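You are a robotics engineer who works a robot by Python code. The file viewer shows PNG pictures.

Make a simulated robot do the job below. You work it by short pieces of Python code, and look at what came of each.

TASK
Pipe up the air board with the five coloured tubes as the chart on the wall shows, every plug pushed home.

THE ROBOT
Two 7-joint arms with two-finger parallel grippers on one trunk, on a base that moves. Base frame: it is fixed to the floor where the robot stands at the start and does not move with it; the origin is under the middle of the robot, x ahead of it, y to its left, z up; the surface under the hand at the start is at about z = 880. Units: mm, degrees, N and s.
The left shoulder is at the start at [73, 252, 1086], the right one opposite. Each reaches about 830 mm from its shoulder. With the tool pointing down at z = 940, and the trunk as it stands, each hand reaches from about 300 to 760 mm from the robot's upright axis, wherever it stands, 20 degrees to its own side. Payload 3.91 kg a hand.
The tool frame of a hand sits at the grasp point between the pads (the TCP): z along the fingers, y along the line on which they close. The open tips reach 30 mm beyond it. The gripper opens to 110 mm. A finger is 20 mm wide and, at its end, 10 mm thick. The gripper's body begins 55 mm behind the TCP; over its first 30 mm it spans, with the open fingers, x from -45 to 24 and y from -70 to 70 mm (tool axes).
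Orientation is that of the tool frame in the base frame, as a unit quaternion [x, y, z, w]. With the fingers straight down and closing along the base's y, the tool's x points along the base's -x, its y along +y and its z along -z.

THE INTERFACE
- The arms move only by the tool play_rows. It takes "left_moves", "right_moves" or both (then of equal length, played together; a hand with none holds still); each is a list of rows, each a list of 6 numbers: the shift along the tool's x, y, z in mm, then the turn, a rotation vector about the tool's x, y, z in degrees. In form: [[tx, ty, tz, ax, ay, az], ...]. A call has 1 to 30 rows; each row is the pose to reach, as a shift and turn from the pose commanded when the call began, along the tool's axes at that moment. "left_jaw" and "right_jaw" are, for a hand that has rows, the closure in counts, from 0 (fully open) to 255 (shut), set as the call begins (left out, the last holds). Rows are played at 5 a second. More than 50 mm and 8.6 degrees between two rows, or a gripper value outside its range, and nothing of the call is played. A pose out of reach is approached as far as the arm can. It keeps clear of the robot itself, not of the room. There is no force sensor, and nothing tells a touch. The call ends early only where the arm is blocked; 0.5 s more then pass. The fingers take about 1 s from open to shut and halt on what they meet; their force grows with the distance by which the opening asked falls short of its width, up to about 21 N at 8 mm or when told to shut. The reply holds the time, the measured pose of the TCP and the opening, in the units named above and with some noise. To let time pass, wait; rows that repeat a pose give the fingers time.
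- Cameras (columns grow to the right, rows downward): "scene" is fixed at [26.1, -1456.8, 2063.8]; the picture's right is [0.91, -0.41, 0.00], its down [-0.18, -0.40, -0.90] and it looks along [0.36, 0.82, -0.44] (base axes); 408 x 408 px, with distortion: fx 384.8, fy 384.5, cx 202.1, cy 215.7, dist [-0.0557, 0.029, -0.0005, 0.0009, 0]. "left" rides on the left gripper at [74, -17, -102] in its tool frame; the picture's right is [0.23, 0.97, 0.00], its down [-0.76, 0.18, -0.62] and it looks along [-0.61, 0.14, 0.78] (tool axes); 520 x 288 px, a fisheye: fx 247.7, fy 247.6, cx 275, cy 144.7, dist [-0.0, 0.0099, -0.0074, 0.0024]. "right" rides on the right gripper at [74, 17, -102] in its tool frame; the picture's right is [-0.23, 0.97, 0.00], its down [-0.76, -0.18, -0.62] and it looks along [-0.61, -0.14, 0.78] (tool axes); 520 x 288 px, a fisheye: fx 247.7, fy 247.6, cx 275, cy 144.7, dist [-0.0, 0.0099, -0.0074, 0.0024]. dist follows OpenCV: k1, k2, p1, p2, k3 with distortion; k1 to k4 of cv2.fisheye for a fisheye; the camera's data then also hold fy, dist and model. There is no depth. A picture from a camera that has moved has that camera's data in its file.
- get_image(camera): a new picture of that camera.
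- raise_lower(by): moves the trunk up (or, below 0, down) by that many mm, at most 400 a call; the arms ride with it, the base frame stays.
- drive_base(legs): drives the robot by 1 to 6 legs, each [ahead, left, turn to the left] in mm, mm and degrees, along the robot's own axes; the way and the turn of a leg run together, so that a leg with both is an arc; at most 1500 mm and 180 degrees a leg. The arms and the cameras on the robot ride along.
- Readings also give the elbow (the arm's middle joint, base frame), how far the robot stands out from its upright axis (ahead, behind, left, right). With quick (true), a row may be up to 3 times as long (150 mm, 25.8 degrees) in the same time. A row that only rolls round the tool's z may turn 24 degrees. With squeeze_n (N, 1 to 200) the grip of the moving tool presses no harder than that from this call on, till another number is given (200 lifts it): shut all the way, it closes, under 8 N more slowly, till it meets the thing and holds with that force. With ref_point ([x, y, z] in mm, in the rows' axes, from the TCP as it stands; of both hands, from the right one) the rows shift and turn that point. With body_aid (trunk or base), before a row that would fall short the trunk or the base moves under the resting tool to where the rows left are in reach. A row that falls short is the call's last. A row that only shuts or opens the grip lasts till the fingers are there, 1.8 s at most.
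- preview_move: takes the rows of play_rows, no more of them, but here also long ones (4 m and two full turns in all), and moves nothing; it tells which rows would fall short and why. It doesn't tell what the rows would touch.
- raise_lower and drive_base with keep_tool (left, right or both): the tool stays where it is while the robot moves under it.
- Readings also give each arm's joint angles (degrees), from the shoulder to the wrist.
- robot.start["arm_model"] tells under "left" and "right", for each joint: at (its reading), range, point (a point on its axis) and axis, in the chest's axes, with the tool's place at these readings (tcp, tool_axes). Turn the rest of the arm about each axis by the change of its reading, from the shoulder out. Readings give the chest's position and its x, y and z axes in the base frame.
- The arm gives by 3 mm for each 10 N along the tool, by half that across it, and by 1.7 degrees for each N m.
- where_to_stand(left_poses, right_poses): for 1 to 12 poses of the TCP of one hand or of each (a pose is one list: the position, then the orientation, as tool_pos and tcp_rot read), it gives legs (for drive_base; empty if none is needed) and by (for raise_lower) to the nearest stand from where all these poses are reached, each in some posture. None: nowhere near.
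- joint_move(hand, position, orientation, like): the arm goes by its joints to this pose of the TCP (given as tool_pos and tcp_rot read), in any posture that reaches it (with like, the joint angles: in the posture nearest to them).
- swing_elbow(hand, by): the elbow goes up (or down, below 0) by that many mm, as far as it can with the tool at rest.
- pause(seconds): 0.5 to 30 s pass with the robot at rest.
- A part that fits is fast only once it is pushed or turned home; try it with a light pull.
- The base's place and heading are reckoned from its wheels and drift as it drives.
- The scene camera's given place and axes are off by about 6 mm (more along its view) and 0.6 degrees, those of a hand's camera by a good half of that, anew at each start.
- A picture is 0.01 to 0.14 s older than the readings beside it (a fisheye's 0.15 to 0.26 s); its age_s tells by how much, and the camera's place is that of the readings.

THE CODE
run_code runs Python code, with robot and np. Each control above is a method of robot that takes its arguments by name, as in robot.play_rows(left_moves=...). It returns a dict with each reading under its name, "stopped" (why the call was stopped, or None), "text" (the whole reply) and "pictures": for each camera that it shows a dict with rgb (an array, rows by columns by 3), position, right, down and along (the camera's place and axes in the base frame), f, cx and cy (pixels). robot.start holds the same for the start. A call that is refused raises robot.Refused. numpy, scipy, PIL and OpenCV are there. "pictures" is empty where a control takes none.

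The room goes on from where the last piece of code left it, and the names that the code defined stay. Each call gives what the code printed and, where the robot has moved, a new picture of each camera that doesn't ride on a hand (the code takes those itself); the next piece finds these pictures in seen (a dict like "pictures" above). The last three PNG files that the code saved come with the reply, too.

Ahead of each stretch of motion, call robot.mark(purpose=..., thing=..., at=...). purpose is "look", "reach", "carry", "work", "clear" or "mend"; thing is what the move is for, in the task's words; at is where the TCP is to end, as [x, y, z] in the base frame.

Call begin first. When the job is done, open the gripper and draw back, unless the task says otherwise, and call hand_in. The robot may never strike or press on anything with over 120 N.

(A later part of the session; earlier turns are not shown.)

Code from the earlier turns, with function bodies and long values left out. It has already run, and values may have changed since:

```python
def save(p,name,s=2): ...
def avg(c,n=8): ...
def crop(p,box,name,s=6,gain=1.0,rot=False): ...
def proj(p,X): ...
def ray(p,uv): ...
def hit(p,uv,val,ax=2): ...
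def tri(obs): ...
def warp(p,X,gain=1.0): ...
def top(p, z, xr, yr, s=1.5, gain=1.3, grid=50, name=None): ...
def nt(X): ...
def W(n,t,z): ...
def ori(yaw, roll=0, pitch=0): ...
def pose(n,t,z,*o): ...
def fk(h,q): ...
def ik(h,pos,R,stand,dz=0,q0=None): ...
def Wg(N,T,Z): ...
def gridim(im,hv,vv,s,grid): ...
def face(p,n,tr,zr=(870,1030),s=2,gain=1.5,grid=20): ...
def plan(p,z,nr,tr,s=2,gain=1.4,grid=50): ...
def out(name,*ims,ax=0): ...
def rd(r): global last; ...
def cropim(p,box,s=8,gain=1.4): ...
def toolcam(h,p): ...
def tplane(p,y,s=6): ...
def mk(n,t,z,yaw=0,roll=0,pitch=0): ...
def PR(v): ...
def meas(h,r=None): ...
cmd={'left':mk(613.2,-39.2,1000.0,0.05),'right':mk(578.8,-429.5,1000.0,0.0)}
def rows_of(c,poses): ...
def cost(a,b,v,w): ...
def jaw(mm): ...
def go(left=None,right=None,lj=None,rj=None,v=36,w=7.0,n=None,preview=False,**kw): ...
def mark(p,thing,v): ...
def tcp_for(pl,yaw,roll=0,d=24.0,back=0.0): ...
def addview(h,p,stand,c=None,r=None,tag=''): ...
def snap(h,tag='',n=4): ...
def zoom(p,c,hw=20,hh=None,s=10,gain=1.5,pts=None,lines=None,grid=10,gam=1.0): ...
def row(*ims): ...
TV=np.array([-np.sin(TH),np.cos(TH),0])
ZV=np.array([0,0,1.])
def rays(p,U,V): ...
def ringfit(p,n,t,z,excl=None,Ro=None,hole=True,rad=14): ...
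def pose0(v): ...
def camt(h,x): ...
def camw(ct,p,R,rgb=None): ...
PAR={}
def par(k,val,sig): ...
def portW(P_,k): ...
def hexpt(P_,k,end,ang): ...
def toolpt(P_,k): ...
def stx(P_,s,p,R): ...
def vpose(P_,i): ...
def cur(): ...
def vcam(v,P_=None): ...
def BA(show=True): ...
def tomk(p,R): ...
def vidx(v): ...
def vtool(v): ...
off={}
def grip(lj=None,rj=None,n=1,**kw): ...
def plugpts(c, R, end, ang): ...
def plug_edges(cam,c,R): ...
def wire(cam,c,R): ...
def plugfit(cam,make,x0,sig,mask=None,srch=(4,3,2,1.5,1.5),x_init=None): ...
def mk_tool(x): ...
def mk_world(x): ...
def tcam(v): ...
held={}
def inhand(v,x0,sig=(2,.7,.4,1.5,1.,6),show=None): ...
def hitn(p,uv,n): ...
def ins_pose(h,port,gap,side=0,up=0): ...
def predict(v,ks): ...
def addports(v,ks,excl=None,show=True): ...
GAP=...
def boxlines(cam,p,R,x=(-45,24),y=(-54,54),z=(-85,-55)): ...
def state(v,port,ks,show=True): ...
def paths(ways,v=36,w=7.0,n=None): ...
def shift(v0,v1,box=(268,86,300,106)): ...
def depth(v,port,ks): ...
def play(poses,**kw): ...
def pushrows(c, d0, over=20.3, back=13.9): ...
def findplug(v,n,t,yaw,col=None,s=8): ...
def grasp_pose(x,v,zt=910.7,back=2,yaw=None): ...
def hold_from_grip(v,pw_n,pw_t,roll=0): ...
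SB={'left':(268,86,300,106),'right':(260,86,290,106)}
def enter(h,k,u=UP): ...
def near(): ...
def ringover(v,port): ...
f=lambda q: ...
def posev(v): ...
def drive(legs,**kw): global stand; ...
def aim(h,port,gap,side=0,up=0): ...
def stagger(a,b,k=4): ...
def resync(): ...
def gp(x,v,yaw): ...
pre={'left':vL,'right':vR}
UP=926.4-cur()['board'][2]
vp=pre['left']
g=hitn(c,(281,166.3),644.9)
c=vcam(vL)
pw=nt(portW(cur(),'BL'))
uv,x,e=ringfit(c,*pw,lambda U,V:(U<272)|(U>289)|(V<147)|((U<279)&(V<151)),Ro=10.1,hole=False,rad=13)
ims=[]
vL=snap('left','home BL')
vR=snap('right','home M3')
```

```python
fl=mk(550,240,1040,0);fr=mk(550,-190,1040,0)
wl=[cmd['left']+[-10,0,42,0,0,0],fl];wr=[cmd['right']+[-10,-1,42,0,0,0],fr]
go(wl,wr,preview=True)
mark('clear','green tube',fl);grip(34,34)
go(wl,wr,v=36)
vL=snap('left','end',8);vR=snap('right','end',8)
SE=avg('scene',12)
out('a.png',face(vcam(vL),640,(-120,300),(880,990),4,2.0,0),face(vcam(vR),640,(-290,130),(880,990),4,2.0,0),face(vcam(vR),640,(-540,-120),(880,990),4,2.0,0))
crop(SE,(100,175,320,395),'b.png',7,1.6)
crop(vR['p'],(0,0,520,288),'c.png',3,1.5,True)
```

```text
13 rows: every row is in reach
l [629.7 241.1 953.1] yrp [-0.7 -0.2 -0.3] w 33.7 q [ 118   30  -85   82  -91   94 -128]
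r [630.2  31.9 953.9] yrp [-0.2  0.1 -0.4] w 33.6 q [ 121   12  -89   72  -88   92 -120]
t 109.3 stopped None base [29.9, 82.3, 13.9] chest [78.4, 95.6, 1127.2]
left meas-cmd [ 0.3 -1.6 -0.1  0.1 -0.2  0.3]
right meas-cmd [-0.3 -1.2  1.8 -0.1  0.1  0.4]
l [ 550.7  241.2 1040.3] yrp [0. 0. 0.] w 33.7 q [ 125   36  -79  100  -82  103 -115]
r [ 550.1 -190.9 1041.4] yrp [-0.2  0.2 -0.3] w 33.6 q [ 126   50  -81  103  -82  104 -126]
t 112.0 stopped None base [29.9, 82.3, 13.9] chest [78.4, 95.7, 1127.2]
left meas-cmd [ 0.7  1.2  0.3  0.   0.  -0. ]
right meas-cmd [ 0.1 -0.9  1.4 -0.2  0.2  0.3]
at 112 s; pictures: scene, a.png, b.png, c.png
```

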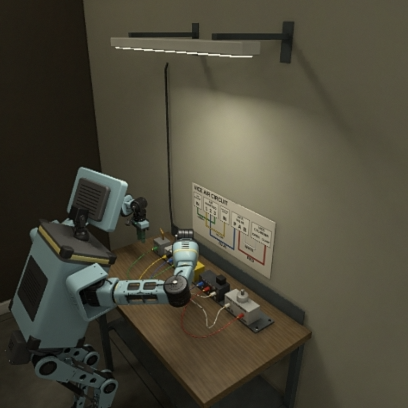

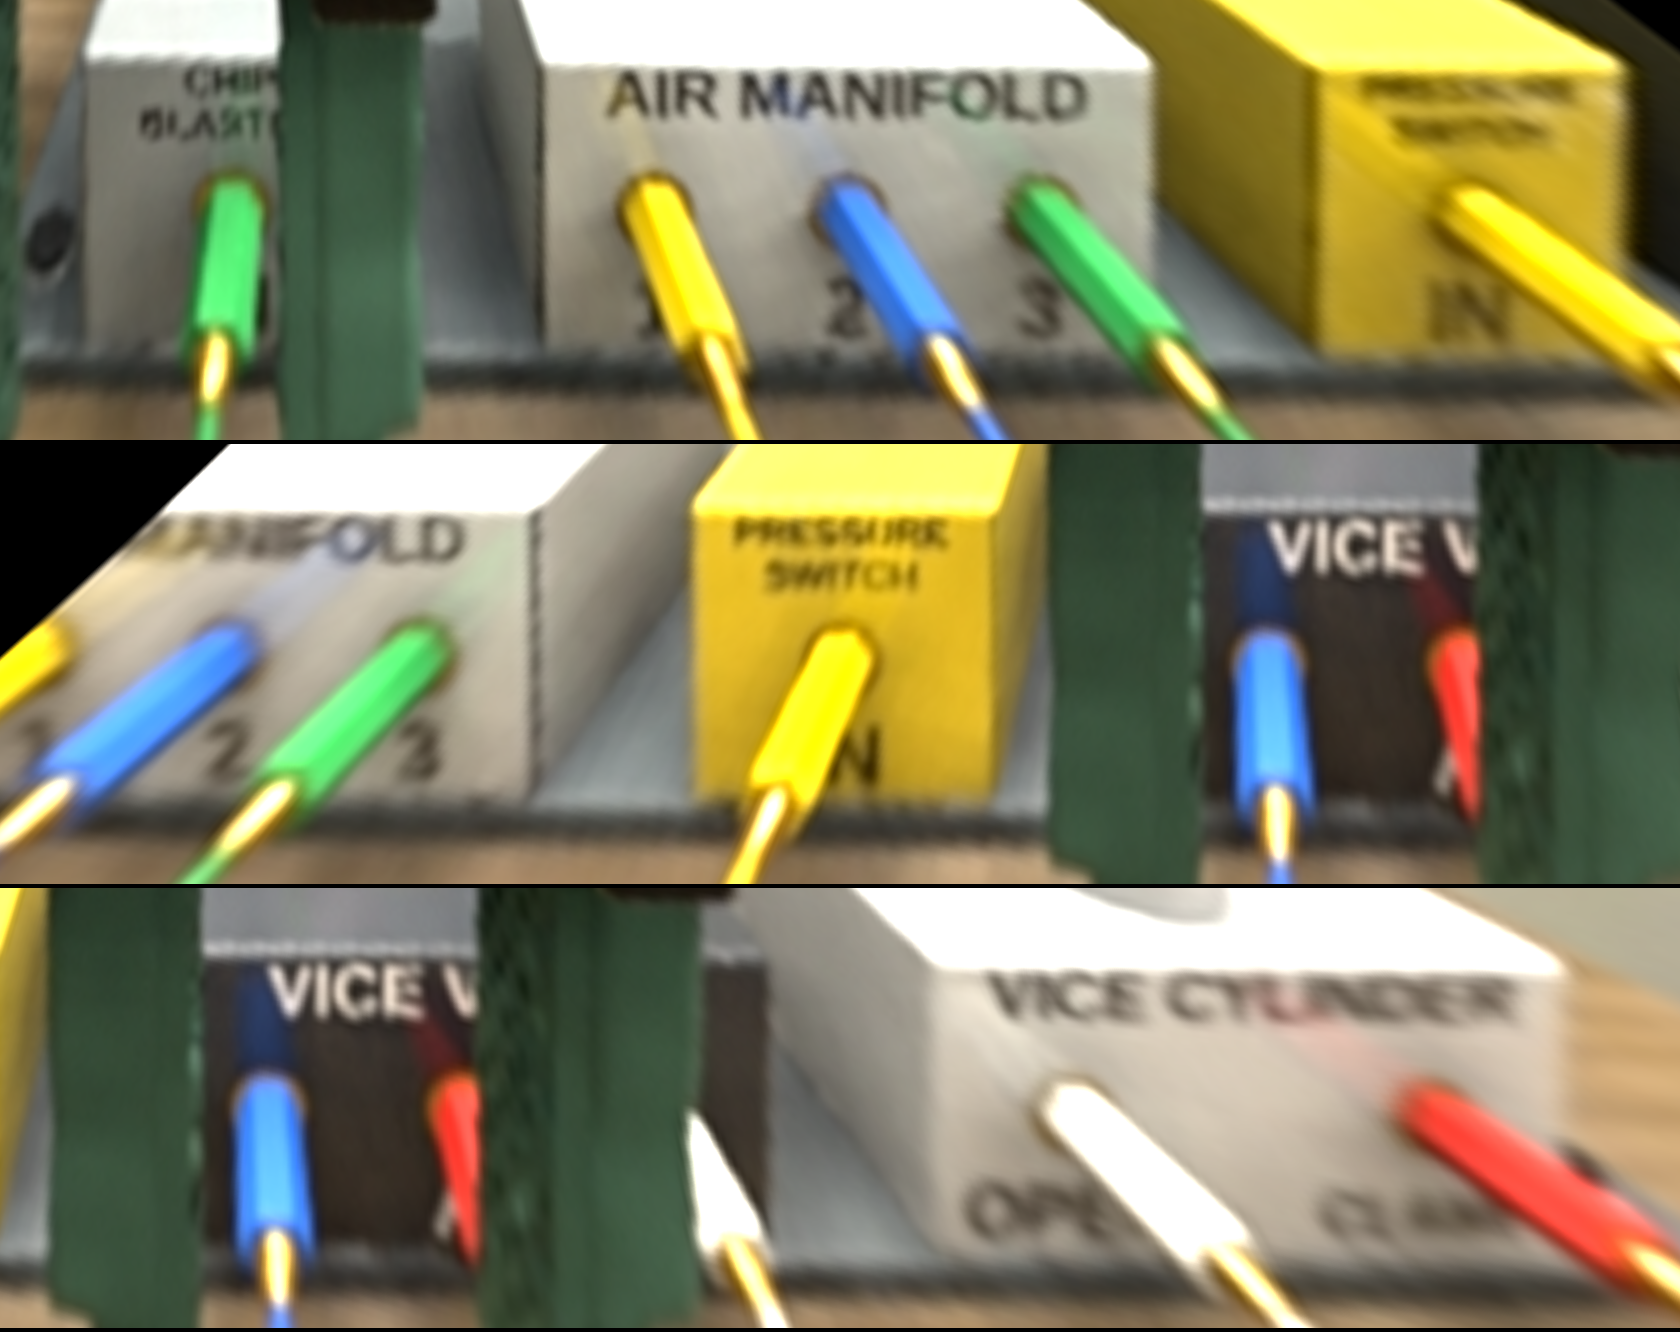

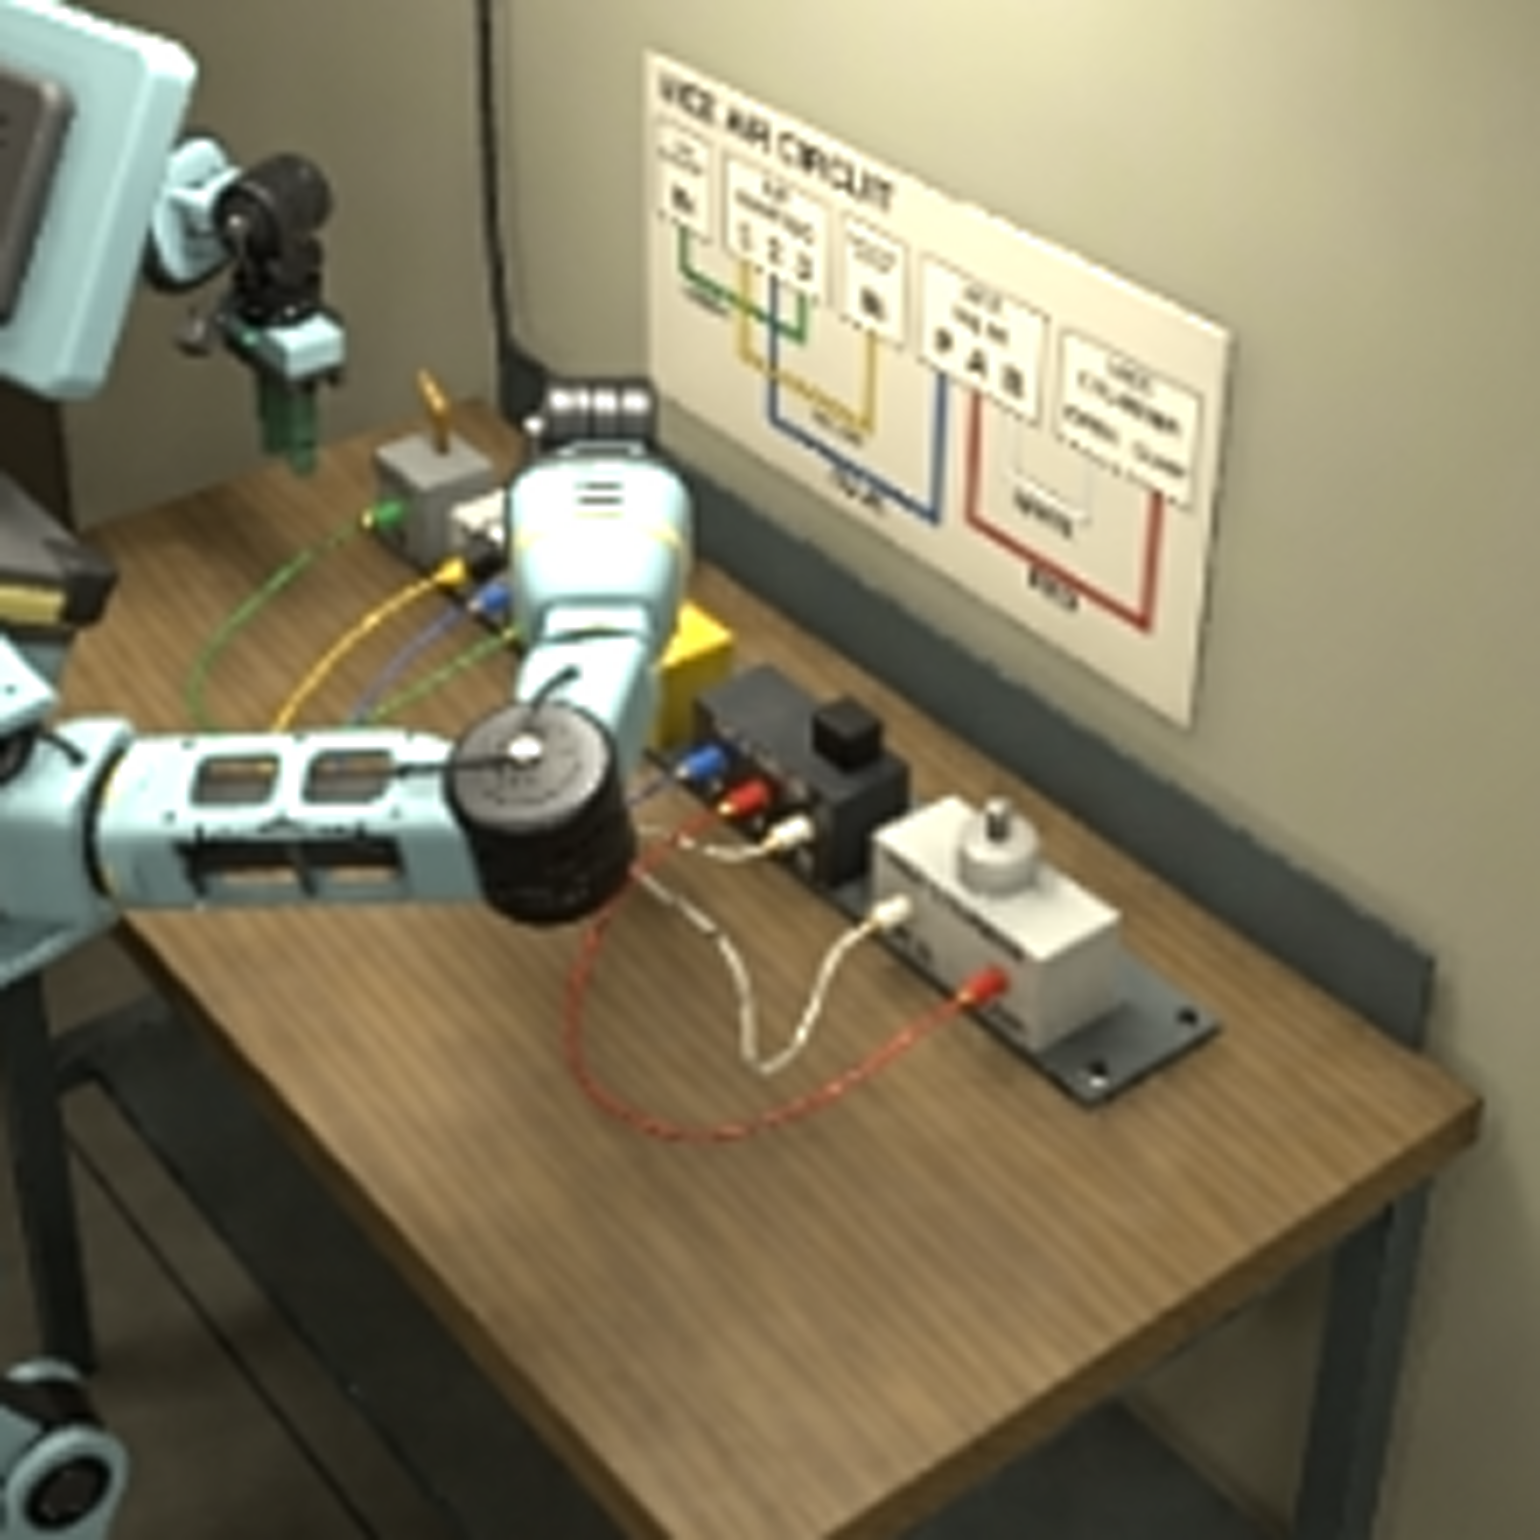

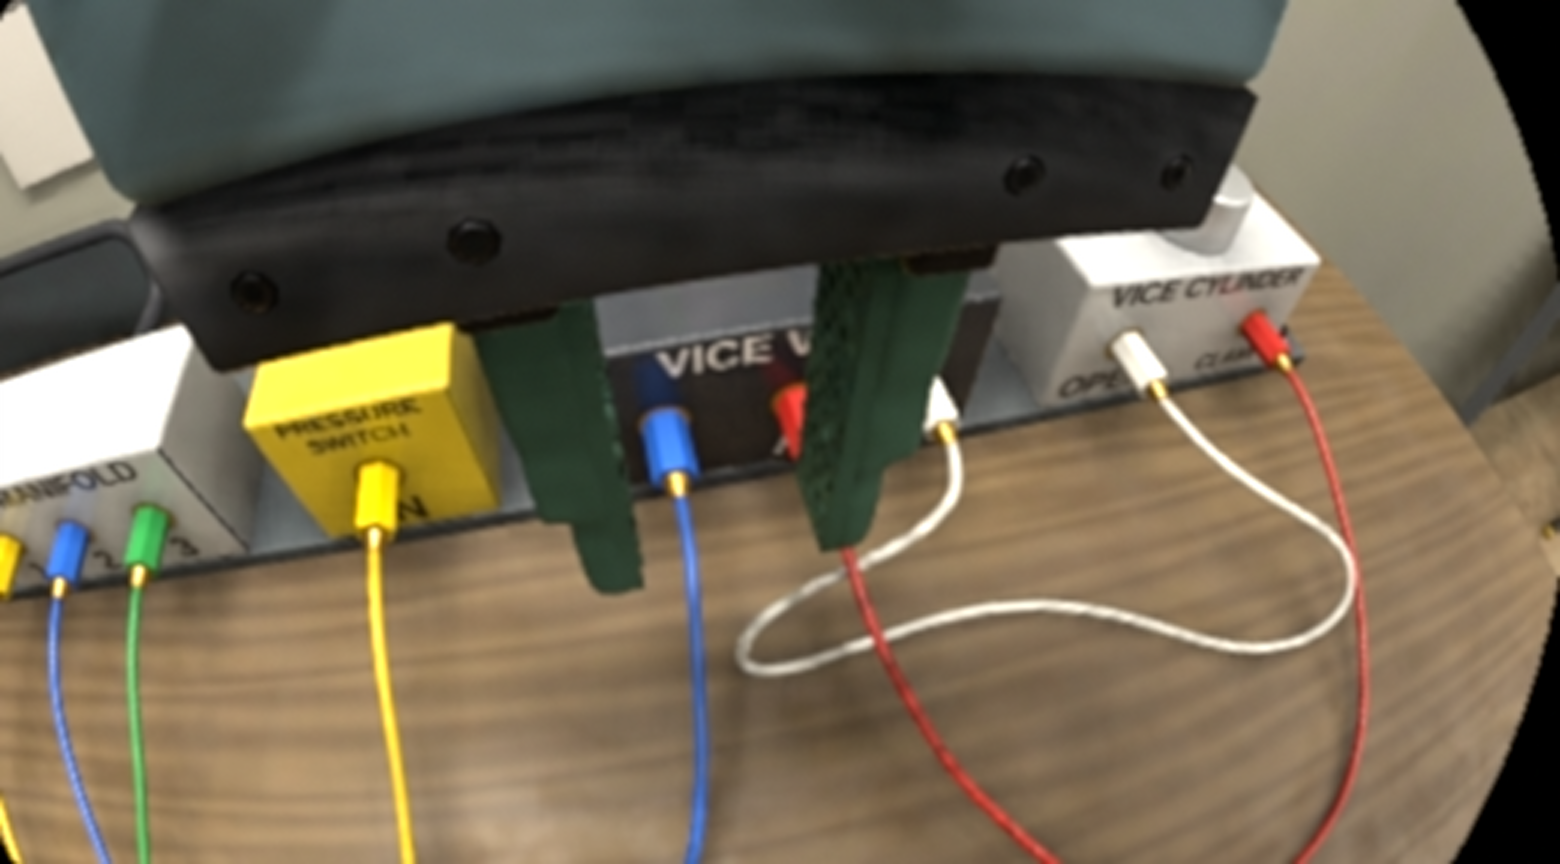

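```python
mark('clear','hands',cmd['left']);grip(110,110)
vR=snap('right','end2',6)
out('a.png',face(vcam(vR),640,(-380,-100),(880,990),5,2.0,0))
```

```text
l [ 550.6  241.2 1040.4] yrp [0. 0. 0.] w 109.4 q [ 125   36  -79  100  -82  103 -115]
r [ 550.2 -190.8 1041.3] yrp [-0.2  0.1 -0.4] w 109.3 q [ 126   50  -81  103  -82  104 -126]
t 113.0 stopped None base [29.9, 82.3, 13.9] chest [78.3, 95.7, 1127.2]
left meas-cmd [ 0.6  1.2  0.4  0.   0.  -0. ]
right meas-cmd [ 0.2 -0.8  1.3 -0.2  0.1  0.4]
at 113 s; pictures: scene, a.png
```

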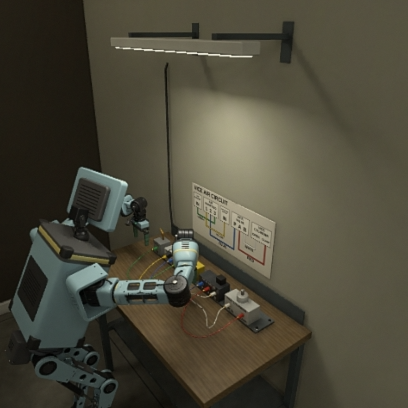

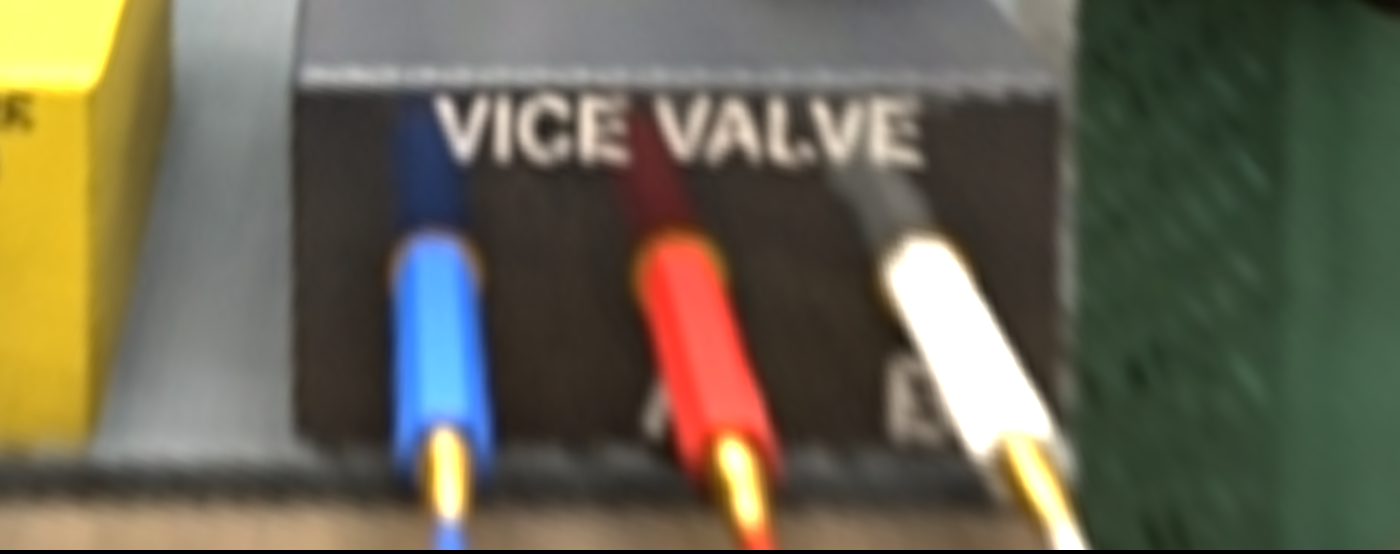

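Request:
hand_in()

```text
Handed in.
```

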